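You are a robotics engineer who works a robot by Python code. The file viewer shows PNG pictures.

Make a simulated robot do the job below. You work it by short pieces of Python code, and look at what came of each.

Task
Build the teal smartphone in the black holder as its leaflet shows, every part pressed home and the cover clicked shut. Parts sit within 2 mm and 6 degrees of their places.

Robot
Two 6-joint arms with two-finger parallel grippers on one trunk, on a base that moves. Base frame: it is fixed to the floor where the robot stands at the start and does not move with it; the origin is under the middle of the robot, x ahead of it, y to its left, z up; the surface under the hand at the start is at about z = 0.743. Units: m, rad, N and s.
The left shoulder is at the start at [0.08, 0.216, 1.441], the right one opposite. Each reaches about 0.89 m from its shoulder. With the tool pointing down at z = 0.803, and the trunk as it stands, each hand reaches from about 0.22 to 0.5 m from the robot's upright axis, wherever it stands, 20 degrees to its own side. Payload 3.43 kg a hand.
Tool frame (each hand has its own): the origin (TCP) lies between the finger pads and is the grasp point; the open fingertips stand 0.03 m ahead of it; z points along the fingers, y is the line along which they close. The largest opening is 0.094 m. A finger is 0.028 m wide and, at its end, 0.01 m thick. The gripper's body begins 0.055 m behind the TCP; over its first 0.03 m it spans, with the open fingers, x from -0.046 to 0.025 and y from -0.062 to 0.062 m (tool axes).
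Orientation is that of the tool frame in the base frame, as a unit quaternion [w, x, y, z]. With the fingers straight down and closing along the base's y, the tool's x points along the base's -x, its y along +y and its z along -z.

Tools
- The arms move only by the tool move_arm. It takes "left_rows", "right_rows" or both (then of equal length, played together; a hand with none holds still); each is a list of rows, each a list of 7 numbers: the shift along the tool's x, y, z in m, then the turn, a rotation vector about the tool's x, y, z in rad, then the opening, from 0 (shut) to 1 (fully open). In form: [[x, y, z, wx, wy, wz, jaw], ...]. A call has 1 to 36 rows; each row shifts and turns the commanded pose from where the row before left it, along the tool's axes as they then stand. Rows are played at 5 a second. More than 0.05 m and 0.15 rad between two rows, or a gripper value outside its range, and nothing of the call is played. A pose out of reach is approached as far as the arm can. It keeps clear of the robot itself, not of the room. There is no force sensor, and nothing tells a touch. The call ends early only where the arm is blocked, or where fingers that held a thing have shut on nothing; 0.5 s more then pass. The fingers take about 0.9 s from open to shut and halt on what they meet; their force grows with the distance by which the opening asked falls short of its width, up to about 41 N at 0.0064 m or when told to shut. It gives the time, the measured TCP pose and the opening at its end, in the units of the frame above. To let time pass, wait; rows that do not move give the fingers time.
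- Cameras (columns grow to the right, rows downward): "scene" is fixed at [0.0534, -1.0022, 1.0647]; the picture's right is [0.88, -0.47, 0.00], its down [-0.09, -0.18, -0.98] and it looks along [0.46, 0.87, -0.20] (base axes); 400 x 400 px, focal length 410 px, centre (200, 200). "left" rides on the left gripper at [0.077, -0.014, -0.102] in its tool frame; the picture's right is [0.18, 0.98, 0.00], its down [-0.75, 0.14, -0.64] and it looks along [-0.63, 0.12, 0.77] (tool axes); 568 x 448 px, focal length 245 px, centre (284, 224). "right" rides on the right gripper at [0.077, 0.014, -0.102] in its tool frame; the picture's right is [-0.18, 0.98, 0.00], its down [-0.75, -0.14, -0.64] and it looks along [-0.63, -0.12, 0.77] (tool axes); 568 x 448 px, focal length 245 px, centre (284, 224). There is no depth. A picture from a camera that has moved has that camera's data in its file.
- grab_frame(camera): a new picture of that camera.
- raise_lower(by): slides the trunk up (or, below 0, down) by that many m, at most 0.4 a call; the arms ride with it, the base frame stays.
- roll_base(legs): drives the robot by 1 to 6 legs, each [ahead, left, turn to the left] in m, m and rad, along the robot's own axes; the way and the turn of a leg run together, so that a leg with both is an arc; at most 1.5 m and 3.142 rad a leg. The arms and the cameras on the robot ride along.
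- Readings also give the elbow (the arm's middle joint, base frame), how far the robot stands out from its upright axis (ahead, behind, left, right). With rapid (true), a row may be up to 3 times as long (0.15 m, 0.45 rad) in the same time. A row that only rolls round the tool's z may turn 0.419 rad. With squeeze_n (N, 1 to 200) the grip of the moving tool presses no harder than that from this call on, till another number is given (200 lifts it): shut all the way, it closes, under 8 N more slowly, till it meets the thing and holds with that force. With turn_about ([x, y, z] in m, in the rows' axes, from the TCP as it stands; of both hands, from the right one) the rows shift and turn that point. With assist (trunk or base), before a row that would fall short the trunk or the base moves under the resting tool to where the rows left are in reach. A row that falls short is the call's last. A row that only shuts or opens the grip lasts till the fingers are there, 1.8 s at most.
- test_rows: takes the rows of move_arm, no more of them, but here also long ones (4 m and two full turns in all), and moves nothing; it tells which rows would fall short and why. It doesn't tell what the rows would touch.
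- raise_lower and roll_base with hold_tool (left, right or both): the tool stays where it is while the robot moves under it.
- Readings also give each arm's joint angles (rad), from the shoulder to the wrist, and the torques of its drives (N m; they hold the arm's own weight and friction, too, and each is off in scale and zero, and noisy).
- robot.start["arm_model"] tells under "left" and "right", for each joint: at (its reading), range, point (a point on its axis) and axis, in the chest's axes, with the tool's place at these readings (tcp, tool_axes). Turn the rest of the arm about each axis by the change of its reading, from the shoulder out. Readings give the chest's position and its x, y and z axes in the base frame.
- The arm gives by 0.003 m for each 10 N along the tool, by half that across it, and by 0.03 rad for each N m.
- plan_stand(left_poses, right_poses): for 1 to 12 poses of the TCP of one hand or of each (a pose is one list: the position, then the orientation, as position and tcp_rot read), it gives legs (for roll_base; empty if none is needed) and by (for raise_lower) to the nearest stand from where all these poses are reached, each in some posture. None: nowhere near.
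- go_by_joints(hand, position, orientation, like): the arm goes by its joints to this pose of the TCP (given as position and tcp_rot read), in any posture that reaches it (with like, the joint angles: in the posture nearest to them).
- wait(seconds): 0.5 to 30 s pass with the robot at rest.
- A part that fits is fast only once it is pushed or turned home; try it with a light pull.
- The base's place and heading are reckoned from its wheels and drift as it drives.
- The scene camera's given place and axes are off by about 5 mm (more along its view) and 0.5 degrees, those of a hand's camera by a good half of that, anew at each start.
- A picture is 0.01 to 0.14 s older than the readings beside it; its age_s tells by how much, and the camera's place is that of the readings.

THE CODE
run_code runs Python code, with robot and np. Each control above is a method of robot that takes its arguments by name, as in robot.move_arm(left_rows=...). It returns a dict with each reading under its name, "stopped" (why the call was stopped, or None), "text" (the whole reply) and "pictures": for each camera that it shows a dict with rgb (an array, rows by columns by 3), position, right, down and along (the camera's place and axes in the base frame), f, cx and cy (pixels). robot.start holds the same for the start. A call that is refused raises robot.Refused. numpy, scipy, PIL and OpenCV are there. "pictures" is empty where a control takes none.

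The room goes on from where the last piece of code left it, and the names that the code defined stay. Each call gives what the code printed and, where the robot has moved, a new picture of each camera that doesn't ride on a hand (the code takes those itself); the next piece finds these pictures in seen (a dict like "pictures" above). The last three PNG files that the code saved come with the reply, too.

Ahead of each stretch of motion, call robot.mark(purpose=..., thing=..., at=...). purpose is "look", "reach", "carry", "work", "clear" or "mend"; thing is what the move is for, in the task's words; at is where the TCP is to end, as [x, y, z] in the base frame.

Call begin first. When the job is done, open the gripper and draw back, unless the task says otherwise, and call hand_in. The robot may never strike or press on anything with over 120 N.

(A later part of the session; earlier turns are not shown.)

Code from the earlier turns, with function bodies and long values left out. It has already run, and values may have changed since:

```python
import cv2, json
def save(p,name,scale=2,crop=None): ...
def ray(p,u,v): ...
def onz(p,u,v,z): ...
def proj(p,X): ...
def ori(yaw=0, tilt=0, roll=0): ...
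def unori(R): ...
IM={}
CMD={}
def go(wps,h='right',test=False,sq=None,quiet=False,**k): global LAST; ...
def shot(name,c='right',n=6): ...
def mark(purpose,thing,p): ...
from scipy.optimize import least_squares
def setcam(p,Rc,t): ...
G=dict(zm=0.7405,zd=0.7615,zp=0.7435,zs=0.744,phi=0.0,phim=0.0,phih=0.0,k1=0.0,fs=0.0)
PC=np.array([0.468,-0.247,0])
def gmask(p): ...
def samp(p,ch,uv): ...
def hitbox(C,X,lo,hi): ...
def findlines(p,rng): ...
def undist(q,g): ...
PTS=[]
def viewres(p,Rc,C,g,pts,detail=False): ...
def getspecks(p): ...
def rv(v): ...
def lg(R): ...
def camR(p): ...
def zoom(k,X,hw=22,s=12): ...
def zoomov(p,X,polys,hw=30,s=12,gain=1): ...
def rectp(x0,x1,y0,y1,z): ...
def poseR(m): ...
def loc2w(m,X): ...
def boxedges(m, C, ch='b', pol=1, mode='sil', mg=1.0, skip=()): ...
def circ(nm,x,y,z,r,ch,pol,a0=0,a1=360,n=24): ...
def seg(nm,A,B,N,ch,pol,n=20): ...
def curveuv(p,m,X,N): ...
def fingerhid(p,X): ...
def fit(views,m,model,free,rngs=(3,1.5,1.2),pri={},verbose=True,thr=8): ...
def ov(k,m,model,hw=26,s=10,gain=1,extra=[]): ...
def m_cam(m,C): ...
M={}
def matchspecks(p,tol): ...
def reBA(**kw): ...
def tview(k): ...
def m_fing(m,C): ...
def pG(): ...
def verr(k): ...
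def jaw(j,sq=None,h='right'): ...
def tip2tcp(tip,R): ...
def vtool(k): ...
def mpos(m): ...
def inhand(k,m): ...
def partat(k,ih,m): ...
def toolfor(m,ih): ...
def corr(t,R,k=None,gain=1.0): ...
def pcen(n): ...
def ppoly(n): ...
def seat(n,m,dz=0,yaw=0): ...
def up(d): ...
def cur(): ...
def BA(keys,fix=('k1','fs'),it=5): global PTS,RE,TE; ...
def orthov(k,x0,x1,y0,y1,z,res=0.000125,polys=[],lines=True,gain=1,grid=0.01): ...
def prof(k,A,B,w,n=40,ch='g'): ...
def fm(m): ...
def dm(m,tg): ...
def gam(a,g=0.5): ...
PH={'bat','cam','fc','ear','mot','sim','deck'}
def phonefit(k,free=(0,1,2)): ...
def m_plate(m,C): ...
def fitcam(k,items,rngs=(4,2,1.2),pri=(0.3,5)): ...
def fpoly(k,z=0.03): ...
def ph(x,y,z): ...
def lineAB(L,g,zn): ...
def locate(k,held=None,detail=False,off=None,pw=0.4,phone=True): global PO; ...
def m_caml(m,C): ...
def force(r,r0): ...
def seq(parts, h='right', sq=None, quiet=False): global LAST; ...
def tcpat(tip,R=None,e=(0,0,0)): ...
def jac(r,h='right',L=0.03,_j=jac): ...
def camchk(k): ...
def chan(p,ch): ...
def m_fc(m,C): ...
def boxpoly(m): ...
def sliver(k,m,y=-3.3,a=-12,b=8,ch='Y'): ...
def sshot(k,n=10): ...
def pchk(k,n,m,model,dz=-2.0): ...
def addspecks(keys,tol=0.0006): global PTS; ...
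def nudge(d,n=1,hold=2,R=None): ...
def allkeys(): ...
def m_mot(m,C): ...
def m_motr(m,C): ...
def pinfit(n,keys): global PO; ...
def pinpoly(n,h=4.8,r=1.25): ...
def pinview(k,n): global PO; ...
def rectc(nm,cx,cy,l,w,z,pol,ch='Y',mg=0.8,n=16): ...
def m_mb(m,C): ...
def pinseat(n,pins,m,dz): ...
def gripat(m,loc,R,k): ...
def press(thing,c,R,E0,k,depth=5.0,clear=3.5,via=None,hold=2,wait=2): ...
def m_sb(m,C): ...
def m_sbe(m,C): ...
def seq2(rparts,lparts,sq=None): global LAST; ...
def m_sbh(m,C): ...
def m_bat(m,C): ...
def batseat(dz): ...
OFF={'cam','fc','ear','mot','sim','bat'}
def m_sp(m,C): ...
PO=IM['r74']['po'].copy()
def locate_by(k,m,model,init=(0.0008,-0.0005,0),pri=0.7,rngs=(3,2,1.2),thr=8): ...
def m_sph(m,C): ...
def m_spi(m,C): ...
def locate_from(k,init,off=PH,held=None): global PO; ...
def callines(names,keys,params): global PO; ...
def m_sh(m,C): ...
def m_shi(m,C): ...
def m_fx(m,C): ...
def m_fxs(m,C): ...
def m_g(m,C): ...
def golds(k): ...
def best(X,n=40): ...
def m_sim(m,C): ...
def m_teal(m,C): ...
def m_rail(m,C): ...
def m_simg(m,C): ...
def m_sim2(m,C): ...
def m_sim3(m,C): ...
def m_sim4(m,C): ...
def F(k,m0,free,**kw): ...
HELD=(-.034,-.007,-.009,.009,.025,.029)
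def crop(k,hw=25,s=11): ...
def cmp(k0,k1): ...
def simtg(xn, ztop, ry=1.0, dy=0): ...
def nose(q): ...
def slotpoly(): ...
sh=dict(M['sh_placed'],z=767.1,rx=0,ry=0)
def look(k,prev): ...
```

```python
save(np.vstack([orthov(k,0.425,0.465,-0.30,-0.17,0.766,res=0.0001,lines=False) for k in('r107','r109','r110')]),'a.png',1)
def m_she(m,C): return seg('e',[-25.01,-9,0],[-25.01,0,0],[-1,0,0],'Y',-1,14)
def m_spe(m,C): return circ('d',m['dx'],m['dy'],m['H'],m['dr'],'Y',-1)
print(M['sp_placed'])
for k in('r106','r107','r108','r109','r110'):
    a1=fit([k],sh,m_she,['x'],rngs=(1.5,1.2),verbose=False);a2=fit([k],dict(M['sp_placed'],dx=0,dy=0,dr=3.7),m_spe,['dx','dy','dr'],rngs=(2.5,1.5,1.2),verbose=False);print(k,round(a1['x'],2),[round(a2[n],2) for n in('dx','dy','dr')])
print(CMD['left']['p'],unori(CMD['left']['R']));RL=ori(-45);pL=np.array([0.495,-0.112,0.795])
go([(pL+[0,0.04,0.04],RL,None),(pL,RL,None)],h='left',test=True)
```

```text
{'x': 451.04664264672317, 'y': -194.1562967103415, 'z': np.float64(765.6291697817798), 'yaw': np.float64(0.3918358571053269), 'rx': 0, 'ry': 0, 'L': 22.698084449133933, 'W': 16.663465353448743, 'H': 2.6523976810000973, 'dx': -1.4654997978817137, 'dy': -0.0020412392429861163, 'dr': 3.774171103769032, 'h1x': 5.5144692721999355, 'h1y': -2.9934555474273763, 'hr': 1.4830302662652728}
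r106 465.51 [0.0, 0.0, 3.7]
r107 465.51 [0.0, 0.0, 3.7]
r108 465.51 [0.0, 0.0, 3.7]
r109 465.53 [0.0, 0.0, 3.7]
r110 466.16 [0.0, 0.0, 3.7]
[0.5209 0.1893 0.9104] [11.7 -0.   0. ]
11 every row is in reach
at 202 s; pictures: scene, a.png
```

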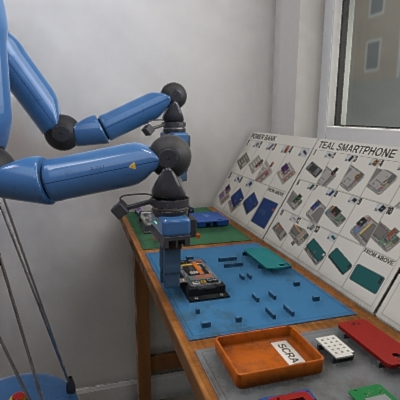

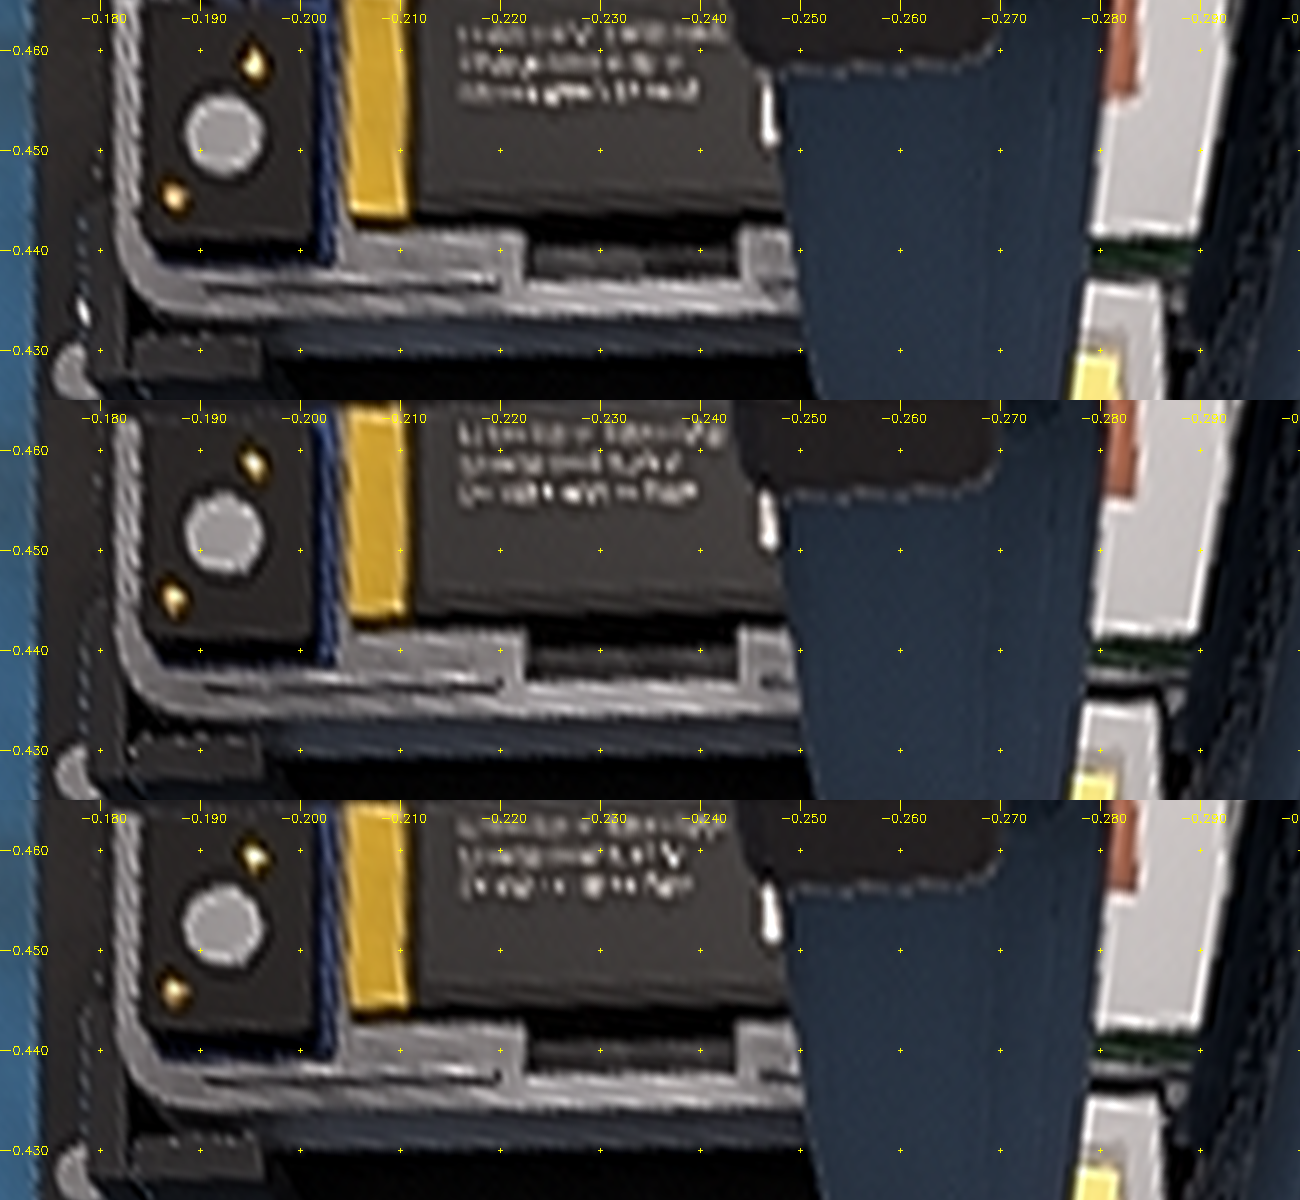

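```python
mark('look','SIM tray',pL);c0=cur()
seq2([([(c0+[-0.002,-0.0002,0.0003],None,None)],dict(n=2))],[([(pL+[0,0.04,0.04],RL,None),(pL,RL,None)],dict(v=0.03)),2])
q=look('r111','r110');shot('l111','left')
save(IM['l111']['rgb'][::-1,::-1],'a.png',3);save(gam(zoom('l111',loc2w(q,[9,0,0]),35,14)),'c.png',1)
```

```text
t 205.2 stopped: None cmd [ 0.4018 -0.2785  0.7898] [ 2.3 -0.9 -0.2] | fk-cmd mm [ 0.4 -0.6 -0.1] read-cmd [-0.4 -0.9 -0.5] drot [-0.14 -0.13 -0.12] open 0.0159 tq [0.18, 6.4, 0.09, 8.21, 0.02, -0.07, 0.01]
t 205.2 stopped: None cmd [ 0.495 -0.112  0.795] [-45.  -0.   0.] | fk-cmd mm [-0.8  0.   0.2] read-cmd [ 0.3 -0.1 -0.3] drot [ 0.08 -0.14  0.08] open 0.094 tq [1.93, 17.23, 0.2, 6.58, 0.17, -0.18, -0.03]
r111 vis-cmd [ 0.85 -0.83  0.31] deg [-0.06 -0.12  0.08] sc [7.6, 7.6, 7.6, 7.5] tip [ 402.26 -279.48  760.13] PO [-0.27  0.01  1.65]
    pl_x0:53:0.20 pl_yL:34:-0.00 mat_x0:69:-0.10 mat_yR:18:0.00 mat_yL:14:0.10 specks:1:0.12
nose: x-edge 0.38  y-slot -0.54  top-deck -1.41  yaw 0.30 ry 0.90 rx -0.05
r111 ['y', 'z', 'yaw', 'rx', 'ry'] x=423.62 y=-279.19 z=761.32 yaw=0.68 ry=-0.42 rx=-1.35
nose: x-edge 0.33  y-slot -0.49  top-deck -1.05  yaw 0.23 ry -0.42 rx -1.35
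at 205 s; pictures: scene, b.png, a.png, c.png
```

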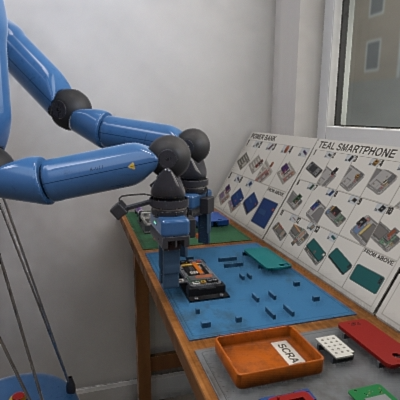

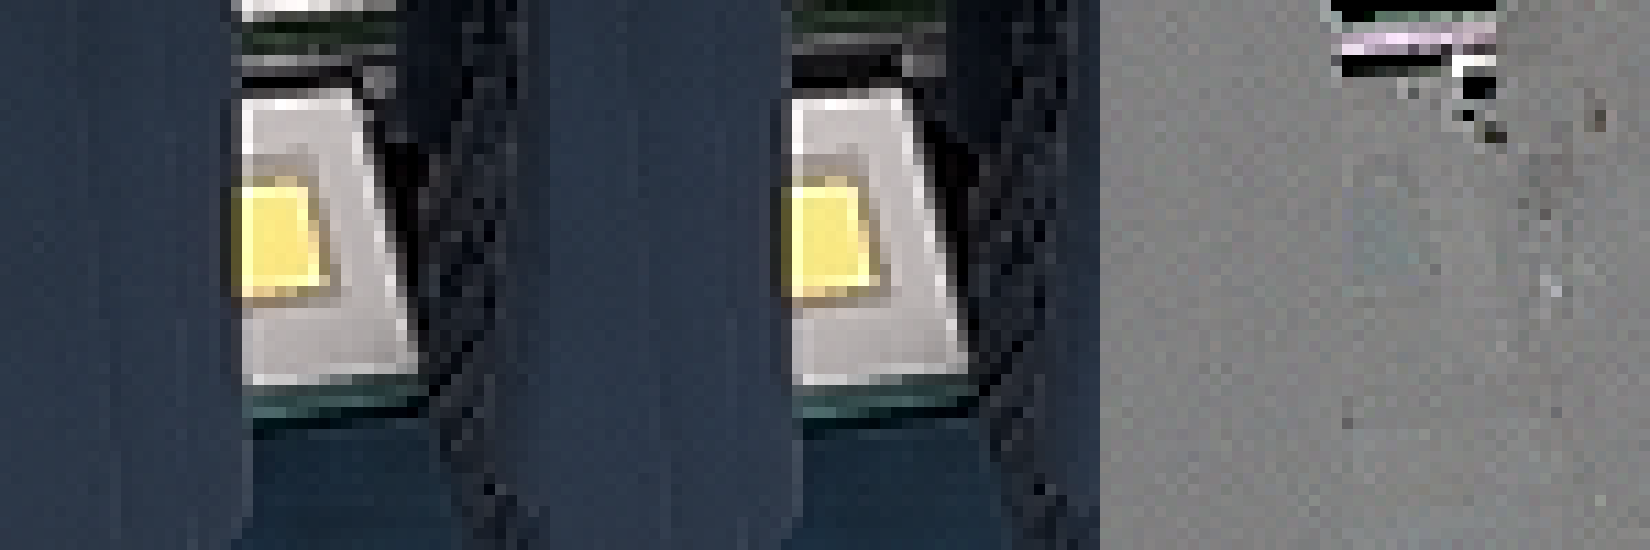

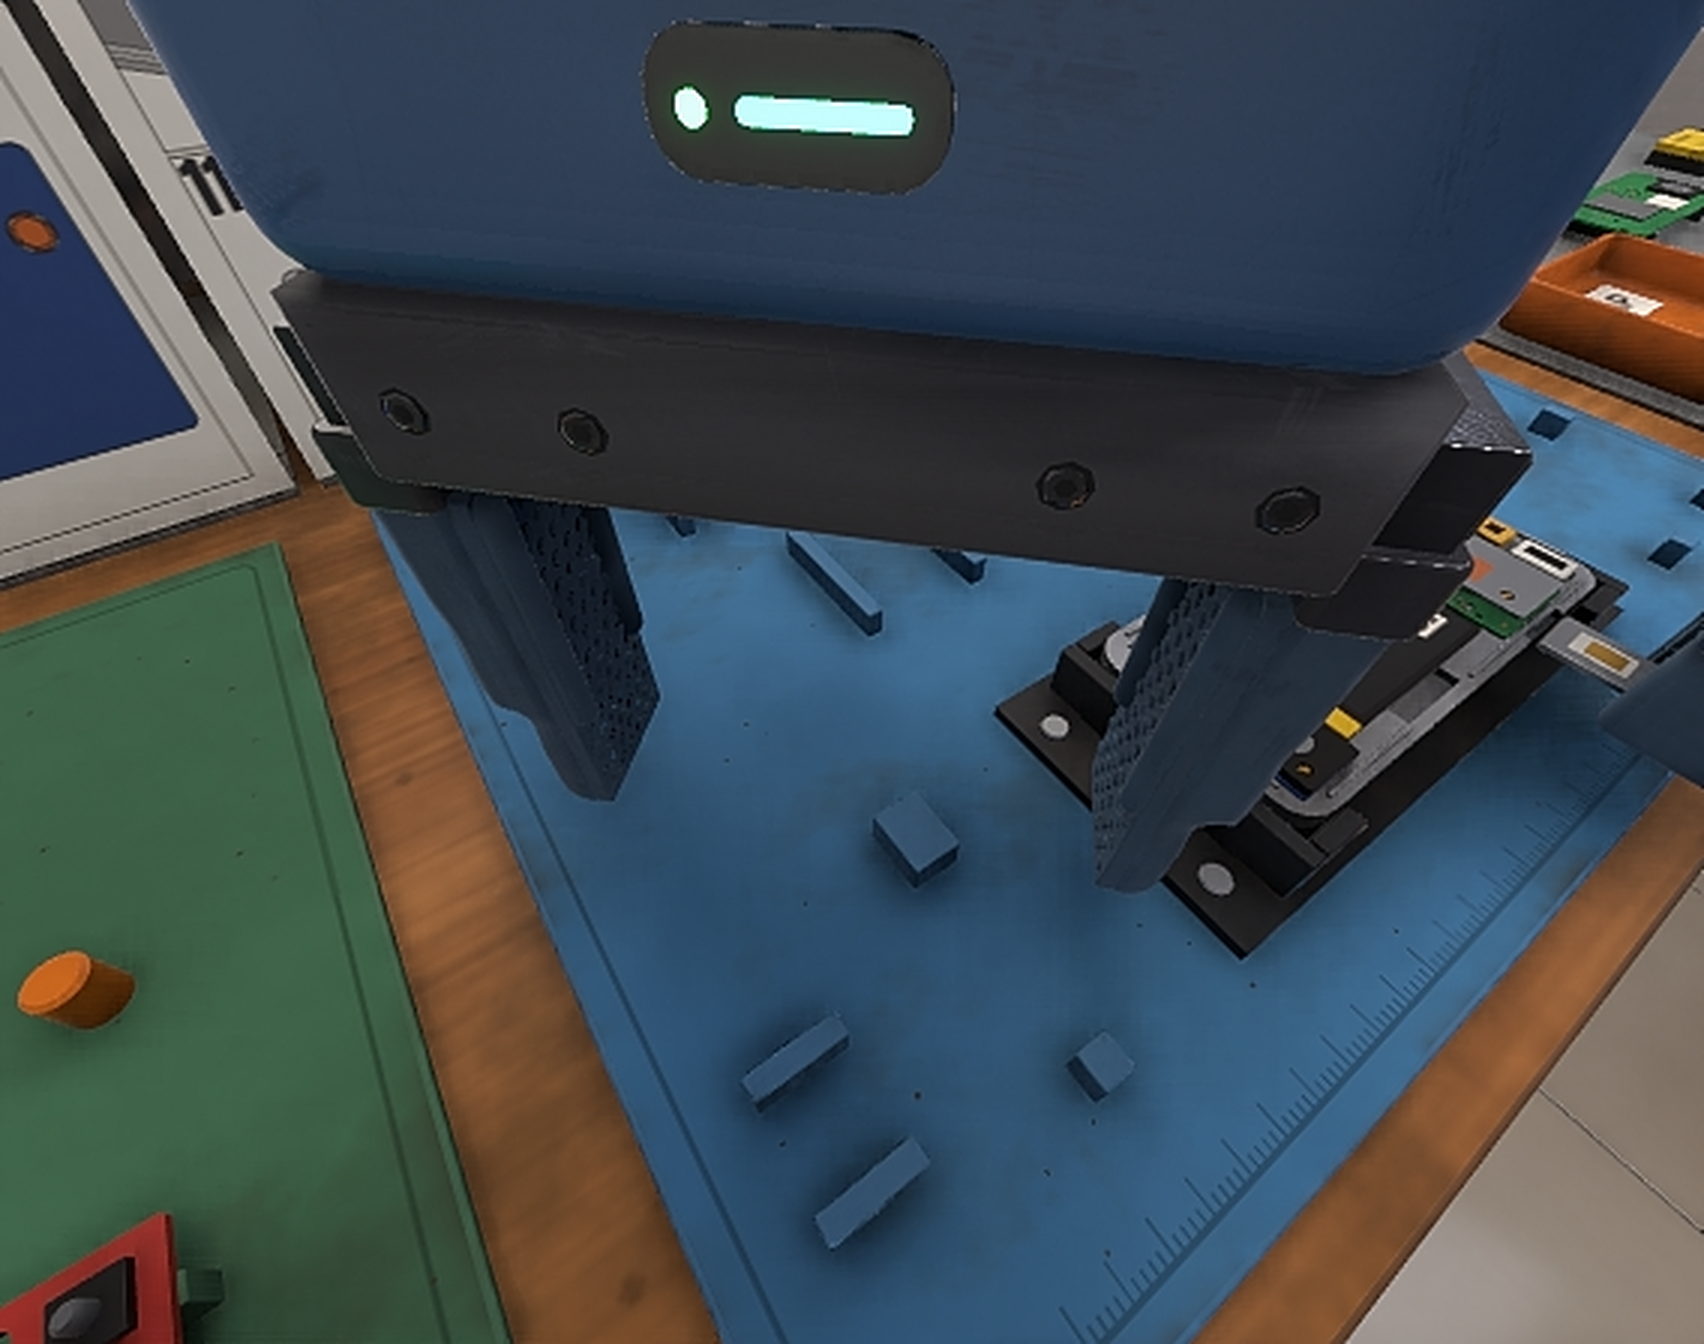

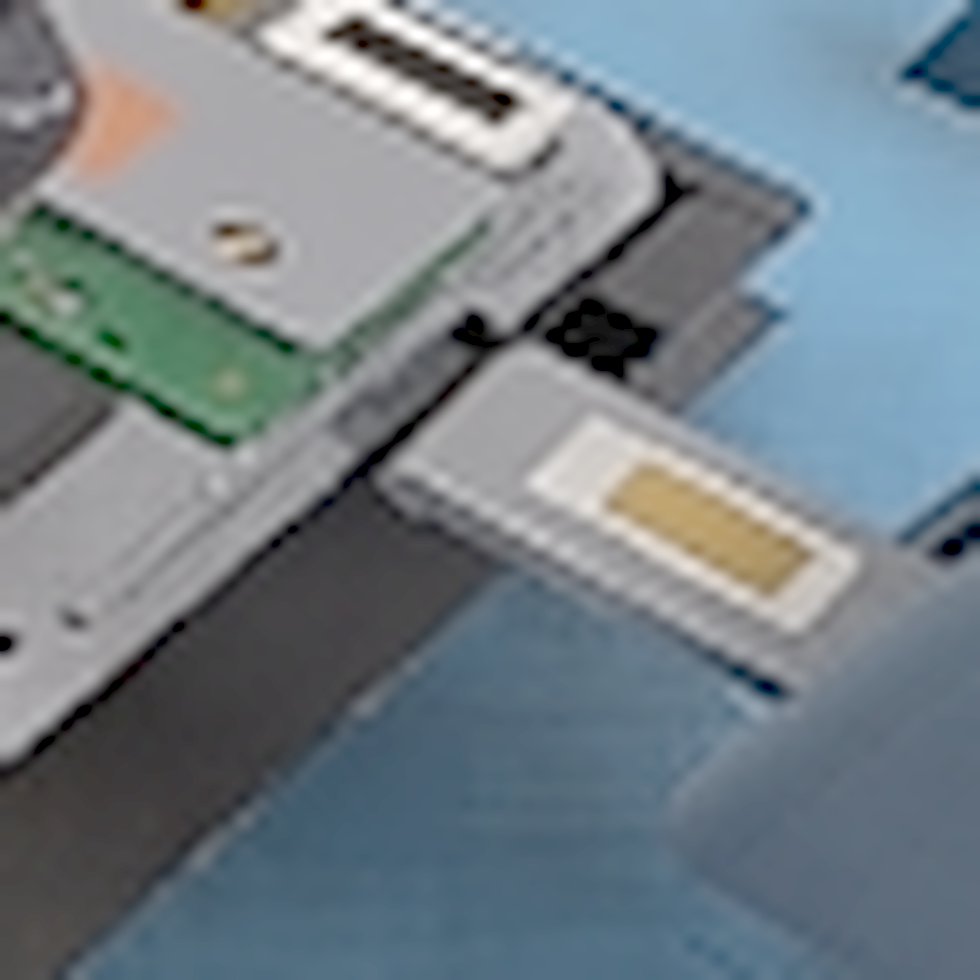

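```python
_gm=gmask
def gmask(p): return p['mask'] if 'mask' in p else _gm(p)
def lmask():
    m=np.zeros((448,568),np.uint8)
    for P_ in([(0,0),(1704,0),(1704,200),(1480,350),(1545,455),(1480,560),(1465,610),(1420,645),(1385,650),(1245,835),(1200,840),(1150,900),(1085,890),(1090,740),(1160,590),(620,525),(665,695),(615,805),(570,800),(370,520),(0,580)],[(1530,640),(1565,605),(1650,650),(1704,595),(1704,810),(1595,725)]):
        cv2.fillPoly(m,[(np.array([568,448])-np.array(P_)/3).astype(np.int32)],1)
    m=cv2.dilate(m,np.ones((5,5),np.uint8));m[:3]=1;m[:,:3]=1;m[:,-3:]=1;return m>0
def locL(k,init=None,steps=((5,0.004,2),(3,0.002,1),(1.5,0.001,0.5),(1.2,0.0007,0.3))):
    p=IM[k];p['mask']=lmask();p['off']=set(OFF)|PH
    if 'C0' not in p: p['C0']=p['position'].copy();p['R0']=camR(p).copy()
    if init: setcam(p,camR(IM[init]),IM[init]['position'].copy())
    getspecks(p)
    for rng,tol,rs in steps:
        p['rs']=rs;findlines(p,rng);matchspecks(p,tol);Rc=camR(p);C=p['position']
        def f(x):
            R_=rv(x[:3]*1e-3)@Rc;C_=C+x[3:6]*1e-3
            return np.r_[(C_-p['C0'])/0.003,lg(R_@p['R0'].T)/0.007,viewres(p,R_,C_,G,PTS)]
        s=least_squares(f,np.zeros(6),method='lm');setcam(p,rv(s.x[:3]*1e-3)@Rc,C+s.x[3:6]*1e-3)
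    print(k,(p['position']*1e3).round(2),((p['position']-p['C0'])*1e3).round(2),np.degrees(lg(camR(p)@p['R0'].T)).round(2),' '.join('%s:%d:%.2f'%d for d in viewres(p,camR(p),p['position'],G,PTS,True)))
locL('l111')
# frame offset after the push: +0.63 at y=-286, +0.15 at y=-193
print(PC,PO)
PO=PO+np.array([0.00042,-0.00015,0.0052])
sh=dict(pinseat('sh','AB',M['sh_placed'],2.62));print(fm(sh))
def m_simL(m,C): 
    H=m['H'];L=m['L']/2;W=m['W']/2
    return seg('x1',[L,-W+1.5,H],[L,W-1.5,H],[1,0,0],'Y',-1,16)+seg('yR',[-5,-W,H],[L-1,-W,H],[0,-1,0],'Y',-1,30)+seg('yL',[-1,W,H],[L-1,W,H],[0,1,0],'Y',-1,24)+rectc('c',m['cx'],0,12.35,8.81,H+m['ch'],-1)+rectc('g',m['gx'],0,8.0,6.4,H+m['gh'],1,n=12,mg=0.6)
def m_sim5(m,C): return m_simL(m,C) if C[1]>-0.2 else m_sim4(m,C)
qa=fit(['l111'],q,m_sim5,['x','z'],rngs=(2.5,1.5,1.2));nose(qa)
qb=fit(['l111','r111'],qa,m_sim5,['x','y','z','yaw','rx','ry'],rngs=(1.5,1.2,1.0));nose(qb)
save(np.hstack([gam(ov('l111',qb,m_sim5,40,11,extra=slotpoly()+boxpoly(sh)[:1]+pinpoly('B')+[(ppoly('deck'),(0,255,255))])),gam(ov('r111',qb,m_sim5,40,11,extra=slotpoly()+boxpoly(sh)[:1]))]),'a.png',1)
```

```text
l111 [430.15 -65.04 895.58] [-0.41  2.56  0.38] [-0.38  0.49  0.08] pl_x0:92:0.04 pl_yL:53:0.10 pl_x1#3:9:0.00 mat_x0:33:-0.21 mat_yR:6:-1.17 mat_yL:70:0.01 specks:6:0.25
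[ 0.468 -0.247  0.   ] [-0.0003  0.      0.0016]
x=465.53 y=-281.18 z=767.05 yaw=0.84 ry=0.00 rx=0.00
{'x': 422.78, 'y': -279.22, 'z': 761.69, 'yaw': 0.75, 'L': 24.04, 'W': 15.48, 'H': 1.97, 'tw': 2.0, 'cx': 1.27, 'cl': 12.11, 'cw': 8.65, 'ch': 0.38, 'rx': -0.05, 'ry': 0.9, 'gx': 0.63, 'gl': 8.33, 'gw': 6.63, 'gh': 0.41, 'ym': 0.0}
    x1:16:0.37 yR:24:0.26 yL:21:-0.26 cx+:12:0.07 cy+:16:0.94 cx-:13:0.32 cy-:9:0.06 gx+:12:-0.13 gy+:12:0.44 gx-:9:0.12 gy-:8:-1.14
nose: x-edge -1.05  y-slot -0.21  top-deck -0.96  yaw 0.00 ry 0.90 rx -0.05
{'x': 422.93, 'y': -279.04, 'z': 761.99, 'yaw': 0.98, 'L': 24.04, 'W': 15.48, 'H': 1.97, 'tw': 2.0, 'cx': 1.27, 'cl': 12.11, 'cw': 8.65, 'ch': 0.38, 'rx': -0.71, 'ry': 0.1, 'gx': 0.63, 'gl': 8.33, 'gw': 6.63, 'gh': 0.41, 'ym': 0.0}
    x1:16:0.17 yR:24:-0.05 yL:21:-0.07 cx+:12:-0.18 cy+:8:1.01 cx-:13:0.48 cy-:10:-0.33 gx+:12:-0.33 gy+:12:0.65 gx-:9:0.28
    x1:12:0.29 yR:20:0.19 tb:16:-0.17 c1:6:0.13 c0:8:-0.27 cR:14:0.03 g1:5:-0.02 g0:6:-0.33 gR:10:0.07
nose: x-edge -0.92  y-slot 0.03  top-deck -0.50  yaw 0.23 ry 0.10 rx -0.71
at 205 s; pictures: a.png
```

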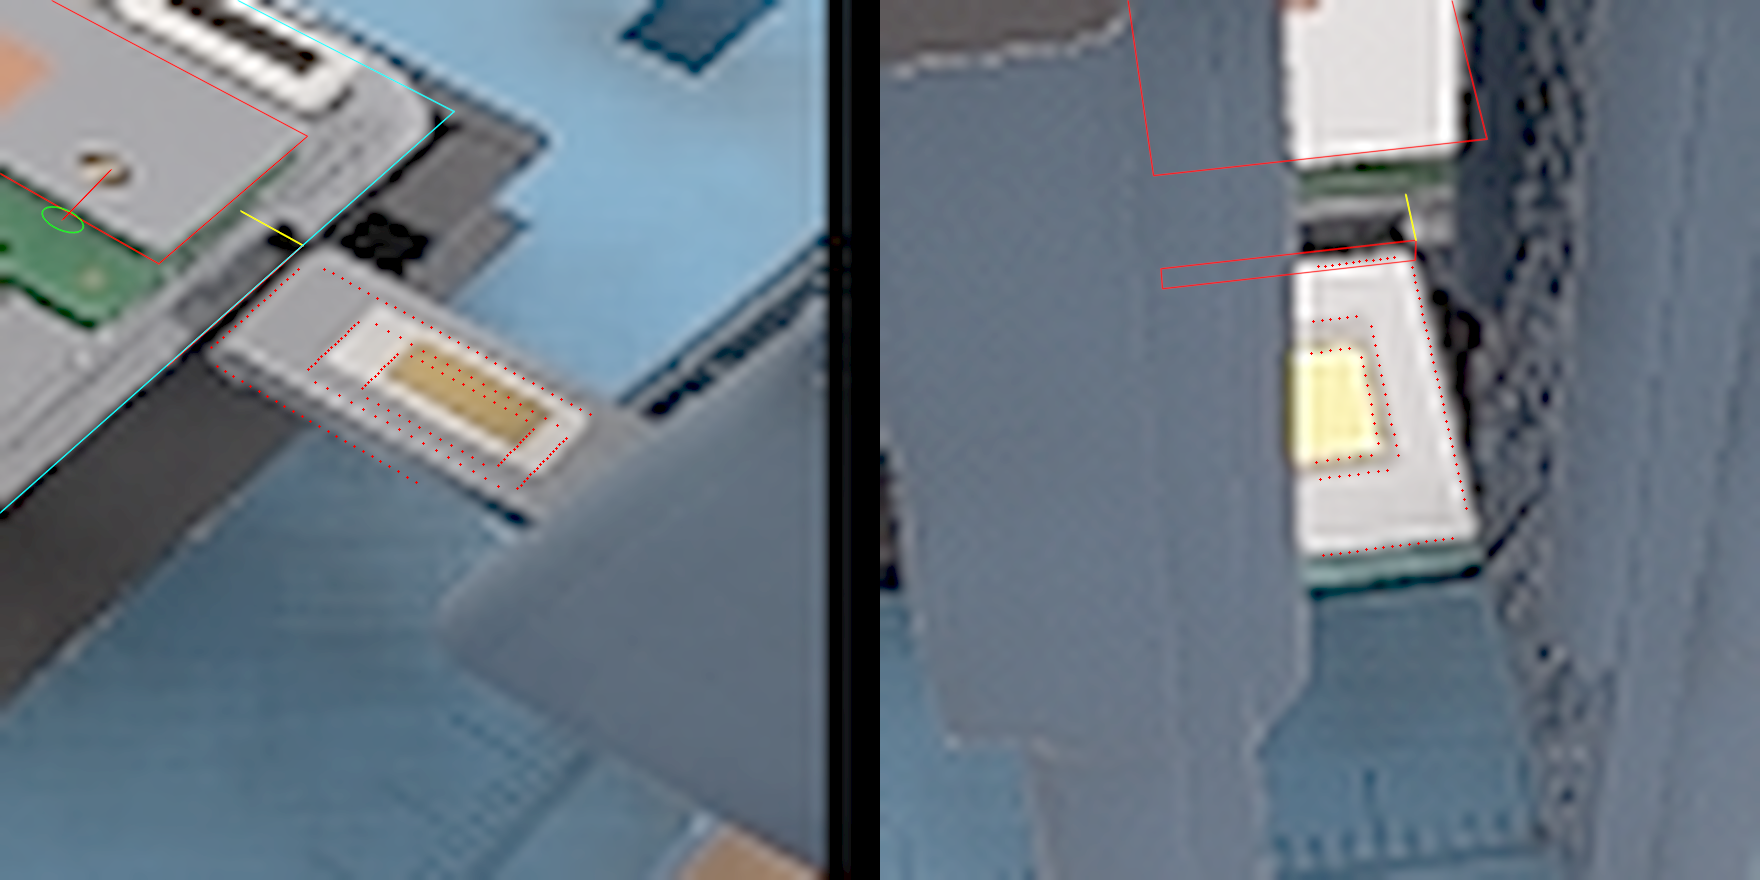

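```python
def m_simL(m,C): 
    H=m['H'];L=m['L']/2;W=m['W']/2;t=m.get('t',1.5)
    return seg('x1',[L,-W+1.5,H],[L,W-1.5,H],[1,0,0],'Y',-1,16)+seg('yR',[3.5,-W,H],[L-1,-W,H],[0,-1,0],'Y',-1,16)+seg('yLb',[-5,W,H-t],[L-1,W,H-t],[0,1,0],'Y',-1,24)+rectc('c',m['cx'],0,12.35,8.81,H+m['ch'],-1)+rectc('g',m['gx'],0,7.9,6.3,H+m['gh'],1,n=12,mg=0.6)
qa=fit(['l111'],dict(qb,z=762.7,x=422.5,t=1.5,rx=0,ry=0.5),m_sim5,['x','z','ry','t'],rngs=(1.2,1.0,1.0));nose(qa)
qb=fit(['l111','r111'],qa,m_sim5,['x','y','z','yaw','rx','ry','t'],rngs=(1.2,1.0,1.0));nose(qb)
# phone references in the left view
mbp=dict(pinseat('mb','AB',M['mb_placed'],0));print(fm(mbp))
r1=fit(['l111'],sh,lambda m,C:seg('yL',[-24,m['W']/2,0],[-13,m['W']/2,0],[0,1,0],'Y',-1),['z'],rngs=(1.5,1.2))
r2=fit(['l111'],sh,lambda m,C:circ('h2',m['h2x'],m['h2y'],m['H'],m['hr'],'Y',1),['x','z'],rngs=(1.2,1.0))
r3=fit(['l111'],mbp,lambda m,C:seg('yL',[-24,m['W']/2,0],[-19,m['W']/2,0],[0,1,0],'Y',1),['z'],rngs=(1.5,1.2))
c=ph(G['deck_x0'],G['sim_yR'],G['zd'])*1e3;fr=dict(x=c[0],y=c[1],z=c[2],yaw=np.degrees(G['phi']+PO[2]))
r4=fit(['l111'],fr,lambda m,C:seg('e1',[0,20,0],[0,40,0],[-1,0,0],'Y',-1)+seg('e2',[0,-3,0],[0,-16,0],[-1,0,0],'Y',-1),['x'],rngs=(1.5,1.2));print(fr)
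r5=fit(['l111'],fr,lambda m,C:seg('yR',[9,-23.8,0],[16,-23.8,0],[0,-1,0],'Y',-1),['z'],rngs=(1.5,1.2))
save(np.hstack([gam(ov('l111',qb,m_sim5,40,11,extra=slotpoly()+boxpoly(sh)+boxpoly(mbp)+pinpoly('B')+[(ppoly('deck'),(0,255,255))])),gam(ov('r111',qb,m_sim5,40,11,extra=slotpoly()+boxpoly(sh)[:1]))]),'a.png',1)
save(gam(orthov('l111',0.408,0.46,-0.315,-0.255,G['zd'],res=0.00005,lines=False,polys=[(np.array([ph(x,y,G['zd']) for x,y in((0.41,G['sim_yL']),(0.439,G['sim_yL']),(0.439,G['sim_yR']),(0.41,G['sim_yR']))]),(255,0,0))])),'b.png',1)
```

```text
{'x': 422.89, 'y': -279.04, 'z': 763.65, 'yaw': 0.98, 'L': 24.04, 'W': 15.48, 'H': 1.97, 'tw': 2.0, 'cx': 1.27, 'cl': 12.11, 'cw': 8.65, 'ch': 0.38, 'rx': 0.0, 'ry': 0.41, 'gx': 0.63, 'gl': 8.33, 'gw': 6.63, 'gh': 0.41, 'ym': 0.0, 't': 1.7}
    x1:16:0.25 yR:16:-0.00 yLb:17:0.00 cx+:16:0.00 cy+:16:0.01 cx-:16:0.09 cy-:16:-0.01 gx+:12:0.00 gy+:12:-0.24 gx-:12:0.09 gy-:12:-0.31
nose: x-edge -0.96  y-slot 0.01  top-deck 1.10  yaw 0.23 ry 0.41 rx 0.00
{'x': 422.91, 'y': -278.81, 'z': 763.8, 'yaw': 1.46, 'L': 24.04, 'W': 15.48, 'H': 1.97, 'tw': 2.0, 'cx': 1.27, 'cl': 12.11, 'cw': 8.65, 'ch': 0.38, 'rx': 0.34, 'ry': 0.1, 'gx': 0.63, 'gl': 8.33, 'gw': 6.63, 'gh': 0.41, 'ym': 0.0, 't': 1.73}
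    x1:16:0.21 yR:16:0.01 yLb:17:0.01 cx+:16:0.01 cy+:16:0.10 cx-:16:0.08 cy-:16:-0.01 gx+:12:0.01 gy+:12:-0.19 gx-:12:0.08 gy-:12:-0.30
    yR:22:0.10 cR:14:-0.09 gR:10:-0.04
nose: x-edge -0.95  y-slot 0.34  top-deck 1.31  yaw 0.72 ry 0.10 rx 0.34
x=465.37 y=-277.82 z=764.43 yaw=0.80 ry=0.00 rx=0.00
{'x': 465.53, 'y': -281.18, 'z': 767.05, 'yaw': 0.84, 'L': 50.02, 'W': 21.63, 'H': 1.18, 'ox': 3.97, 'oy': 2.76, 'ol': 31.73, 'ow': 9.79, 'h1x': 13.93, 'h1y': -6.21, 'h2x': -18.96, 'h2y': 5.77, 'hr': 1.52, 'rx': 0.0, 'ry': 0.0}
    
{'x': 466.07, 'y': -281.18, 'z': 767.25, 'yaw': 0.84, 'L': 50.02, 'W': 21.63, 'H': 1.18, 'ox': 3.97, 'oy': 2.76, 'ol': 31.73, 'ow': 9.79, 'h1x': 13.93, 'h1y': -6.21, 'h2x': -18.96, 'h2y': 5.77, 'hr': 1.52, 'rx': 0.0, 'ry': 0.0}
    h2:16:0.10
{'x': 465.37, 'y': -277.82, 'z': 765.66, 'yaw': 0.8, 'L': 51.0, 'W': 28.5, 'H': 1.2, 'ax': 13.89, 'ay': 0.91, 'al': 15.91, 'aw': 11.18, 'ah': 0.77, 'bx': -5.99, 'by': -0.08, 'bl': 13.95, 'bw': 13.18, 'cx': -19.96, 'cy': -7.69, 'cl': 7.94, 'cw': 10.39, 'ch': 1.49, 'gx': 4.99, 'gy': 11.36, 'gl': 7.27, 'gw': 3.17, 'gh': 0.39, 'rx': 0.0, 'ry': 0.0}
    yL:20:-0.01
{'x': 436.15, 'y': -287.08, 'z': 764.43, 'yaw': 0.75}
    e1:20:-0.09 e2:20:0.11
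{'x': np.float64(435.9857505198215), 'y': np.float64(-287.0849860219426), 'z': np.float64(764.4291697817797), 'yaw': np.float64(0.7457419716127507)}
{'x': 435.99, 'y': -287.08, 'z': 764.71, 'yaw': 0.75}
    yR:20:0.02
at 205 s; pictures: a.png, b.png
```

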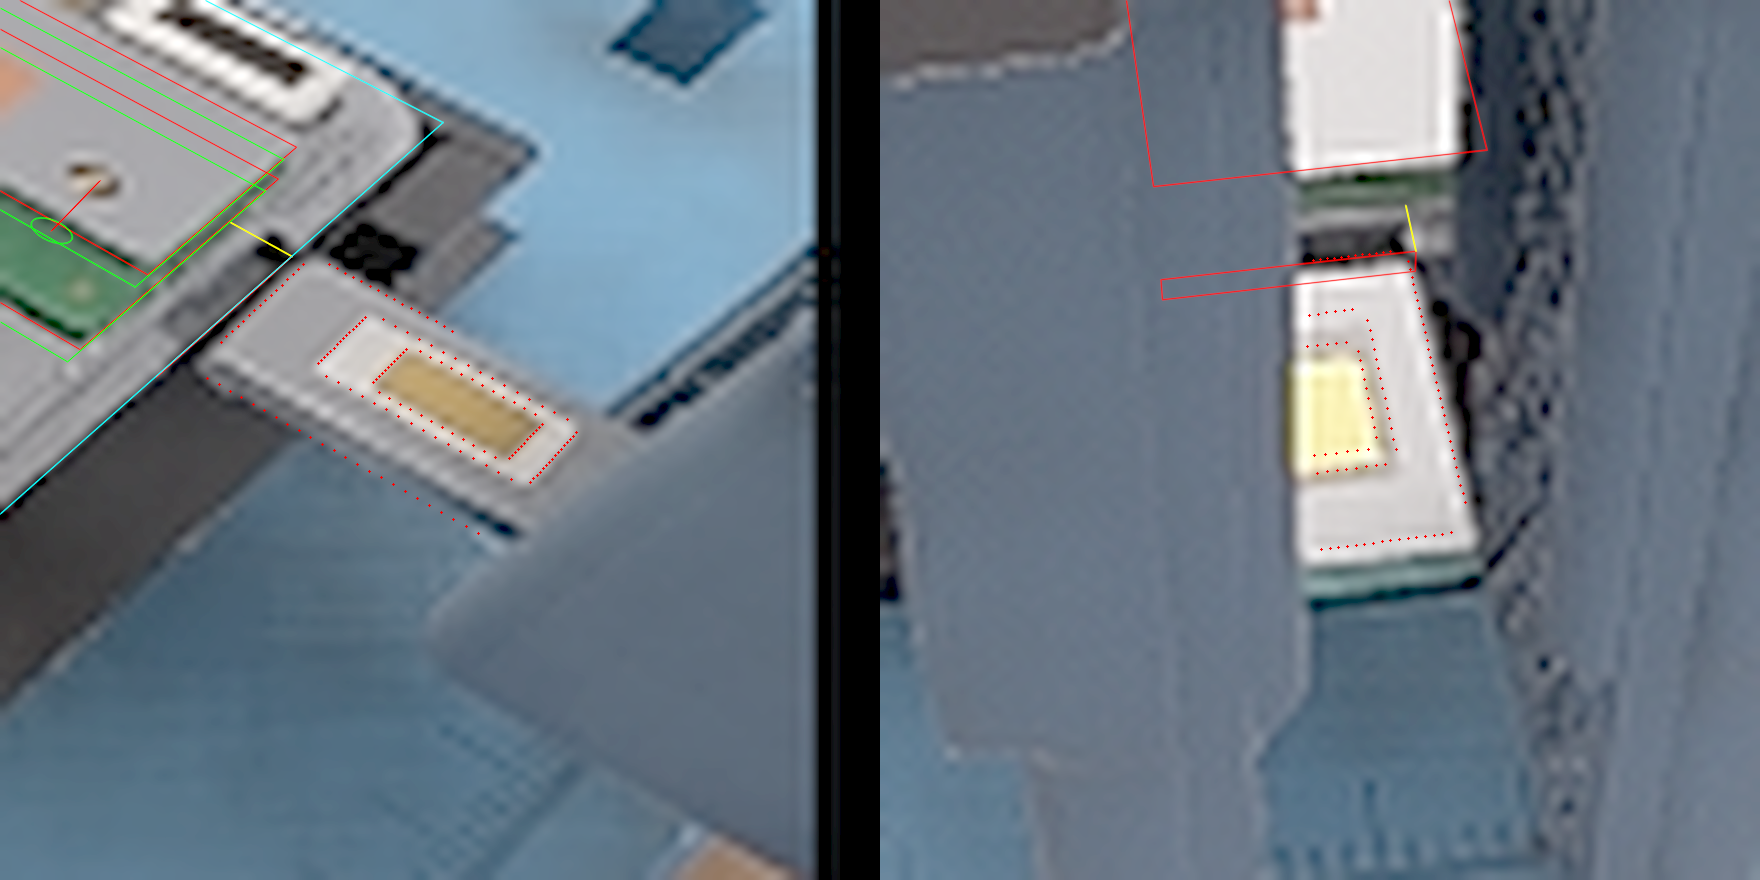

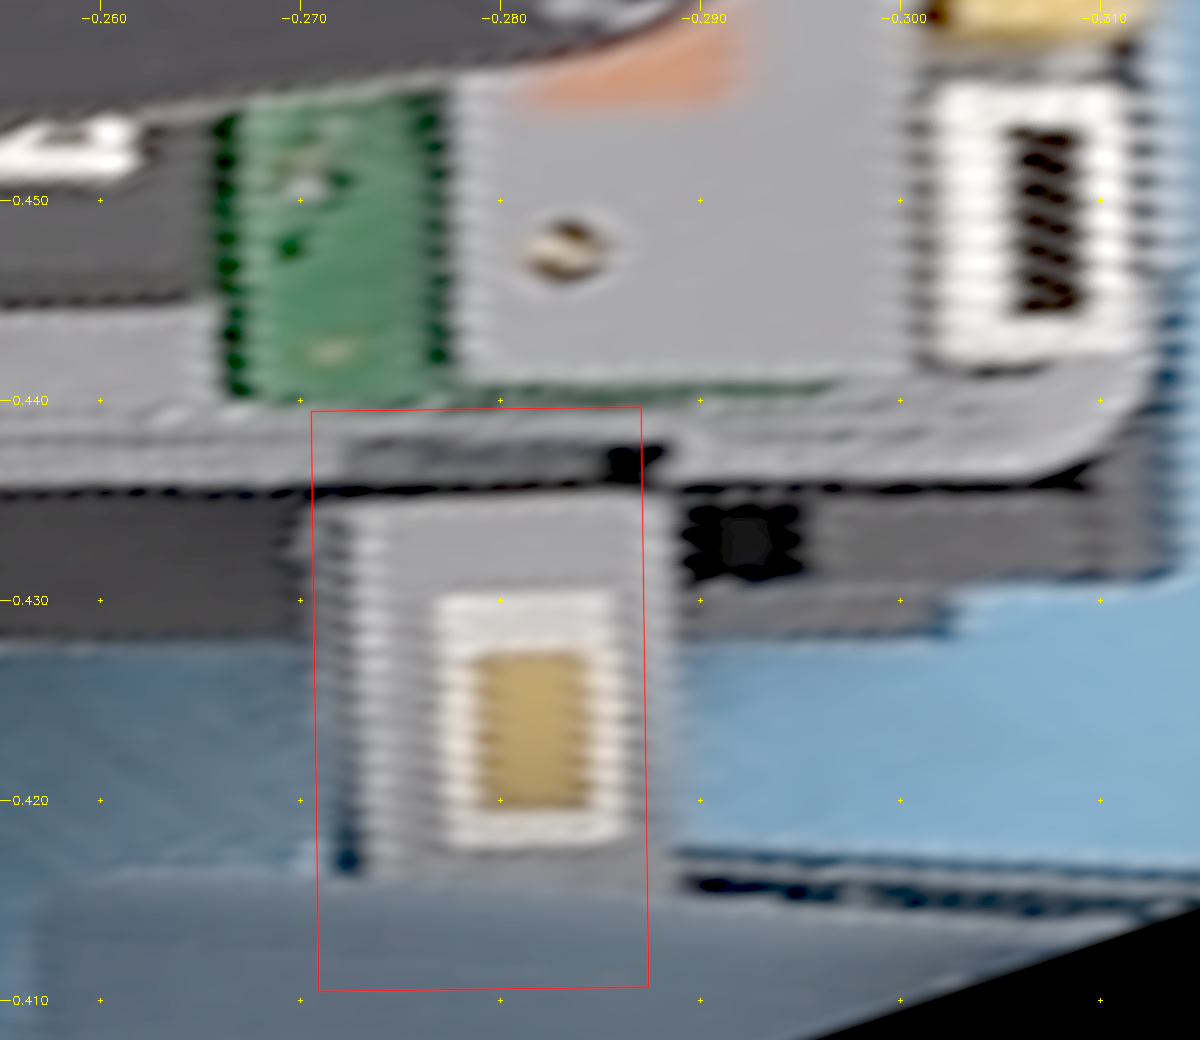

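```python
PO=PO+np.array([0,0.00025,0]);sh=dict(pinseat('sh','AB',M['sh_placed'],2.62))
# local correction of the left camera: slot appears 1.75 mm too far along -y at deck level, edge 0.16 too far along +x
p=IM['l111'];Xs=ph(G['deck_x0'],(G['sim_yL']+G['sim_yR'])/2,G['zd']);a_=Xs+[0.00016,-0.00175,0]-p['position'];b_=Xs-p['position']
w=np.cross(a_,b_)/np.linalg.norm(a_)/np.linalg.norm(b_);setcam(p,rv(w)@camR(p),p['position'])
qb=fit(['l111','r111'],dict(qb,x=422.7,z=762.4,y=-279.05,yaw=0.9),m_sim5,['x','y','z','yaw','rx','ry','t'],rngs=(1.2,1.0,1.0));nose(qb);IH=inhand('r111',qb);m3=qb
def regL(k,k0='l111'):
    # left camera stands still: take over the pose, correcting for the small image shift on fixed things near the slot
    p=IM[k];p0=IM[k0];setcam(p,camR(p0),p0['position'].copy());mk=np.zeros((448,568),np.uint8)
    for x0,x1,y0,y1 in((0.40,0.432,-0.262,-0.20),(0.424,0.47,-0.42,-0.352),(0.42,0.433,-0.352,-0.328)):
        cv2.fillPoly(mk,[proj(p0,rectp(x0,x1,y0,y1,G['zm'])).astype(np.int32)],1)
    mk[cv2.dilate(p0['mask'].astype(np.uint8),np.ones((9,9),np.uint8))>0]=0
    t,R=vtool('r'+k[1:]);v,u=np.nonzero(mk);uv=np.c_[u,v]+0.5;X=np.array([onz(p0,a,b,G['zm']) for a,b in uv])
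    ok=~hitbox(R.T@(p0['position']-t),(X-t)@R,[-.02,-.03,-.06],[.02,.03,.034]);uv=uv[ok];I0=samp(p0,'Y',uv)
    s=least_squares(lambda x:samp(p,'Y',uv+x[:2])*(1+x[2])-I0,np.zeros(3),loss='soft_l1',f_scale=4,diff_step=None,jac='3-point',x_scale=1) if False else None
    x=np.zeros(3)
    for it in range(8):
        I=samp(p,'Y',uv+x[:2]);J=np.c_[(samp(p,'Y',uv+x[:2]+[.5,0])-samp(p,'Y',uv+x[:2]-[.5,0])),(samp(p,'Y',uv+x[:2]+[0,.5])-samp(p,'Y',uv+x[:2]-[0,.5])),I];r=I*(1+x[2])-I0;wt=1/np.sqrt(1+(r/10)**2)
        x-=np.linalg.lstsq(J*wt[:,None],r*wt,rcond=None)[0]
    c=proj(p0,Xs);a_=ray(p,*(c+x[:2]))[1];b_=ray(p,*c)[1];setcam(p,rv(np.cross(a_,b_)/np.linalg.norm(a_)/np.linalg.norm(b_))@camR(p),p['position']);print(k,'shift px',x.round(2))
def look2(n):
    k='r%d'%n;l='l%d'%n;shot(k);shot(l,'left');locate(k,held=HELD,phone=False);regL(l)
    q=partat(k,IH,m3);nose(q);q2=fit([l,k],q,m_sim5,['x','y','z','yaw','rx','ry'],rngs=(1.2,1.0,1.0),verbose=False);nose(q2)
    e=fit([l],fr,lambda m,C:seg('e1',[0,26,0],[0,40,0],[-1,0,0],'Y',-1)+seg('e2',[0,-3,0],[0,-16,0],[-1,0,0],'Y',-1),['x'],rngs=(1.5,1.2),verbose=False)
    print('frame dx: left view %.2f, right view %.2f'%(e['x']-fr['x'],fit([k],sh,m_she,['x'],rngs=(1.5,1.2),verbose=False)['x']-466.16))
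    cmp('r%d'%(n-1),k);save(np.hstack([gam(zoom(l,Xs,28,15)),gam(zoomov(IM[k],Xs,[],28,15))]),'a.png',1);return q2
mark('carry','SIM tray',tcpat([419,-279,760.2]))
nudge([2.6,0.12,-0.3],n=2,hold=3);q=look2(112)
```

```text
{'x': 422.75, 'y': -279.0, 'z': 762.58, 'yaw': 0.9, 'L': 24.04, 'W': 15.48, 'H': 1.97, 'tw': 2.0, 'cx': 1.27, 'cl': 12.11, 'cw': 8.65, 'ch': 0.38, 'rx': 0.53, 'ry': 0.08, 'gx': 0.63, 'gl': 8.33, 'gw': 6.63, 'gh': 0.41, 'ym': 0.0, 't': 1.76}
    x1:16:0.30 yR:16:-0.00 yLb:17:-0.01 cx+:16:0.00 cy+:16:0.01 cx-:16:0.10 cy-:16:0.05 gx+:12:0.05 gy+:12:-0.20 gx-:12:0.10 gy-:12:-0.25
    x1:12:0.00 yR:20:0.09 tb:16:0.10 c1:6:-0.15 c0:8:0.00 cR:14:-0.10 g1:5:-0.30 g0:6:-0.05 gR:10:-0.10
nose: x-edge -1.11  y-slot -0.23  top-deck 0.10  yaw 0.16 ry 0.08 rx 0.53
inhand mm [-20.46  -0.38  27.27] ypr [-1.47 -0.7   0.76]
t 206.3 stopped: None cmd [ 0.4044 -0.2784  0.7895] [ 2.3 -0.9 -0.2] | fk-cmd mm [ 0.7 -0.7  1.3] read-cmd [1.1 0.3 0.4] drot [-0.14 -0.13 -0.12] open 0.0159 tq [0.14, 6.52, 0.14, 8.4, -0.01, -0.02, 0.0]
r112 vis-cmd [ 0.65 -0.65  0.87] deg [-0.07 -0.09  0.1 ] sc [8.8, 9.0, 9.0, 9.0, 9.0] tip [ 404.64 -279.18  760.39] PO [0.15 0.11 6.85]
l112 shift px [-0.08  0.36  0.  ]
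nose: x-edge 1.29  y-slot 0.05  top-deck 0.35  yaw 0.18 ry 0.10 rx 0.52
nose: x-edge 1.24  y-slot 0.12  top-deck 0.27  yaw 0.47 ry 0.37 rx 0.38
frame dx: left view 0.04, right view 0.05
at 206 s; pictures: scene, b.png, a.png
```

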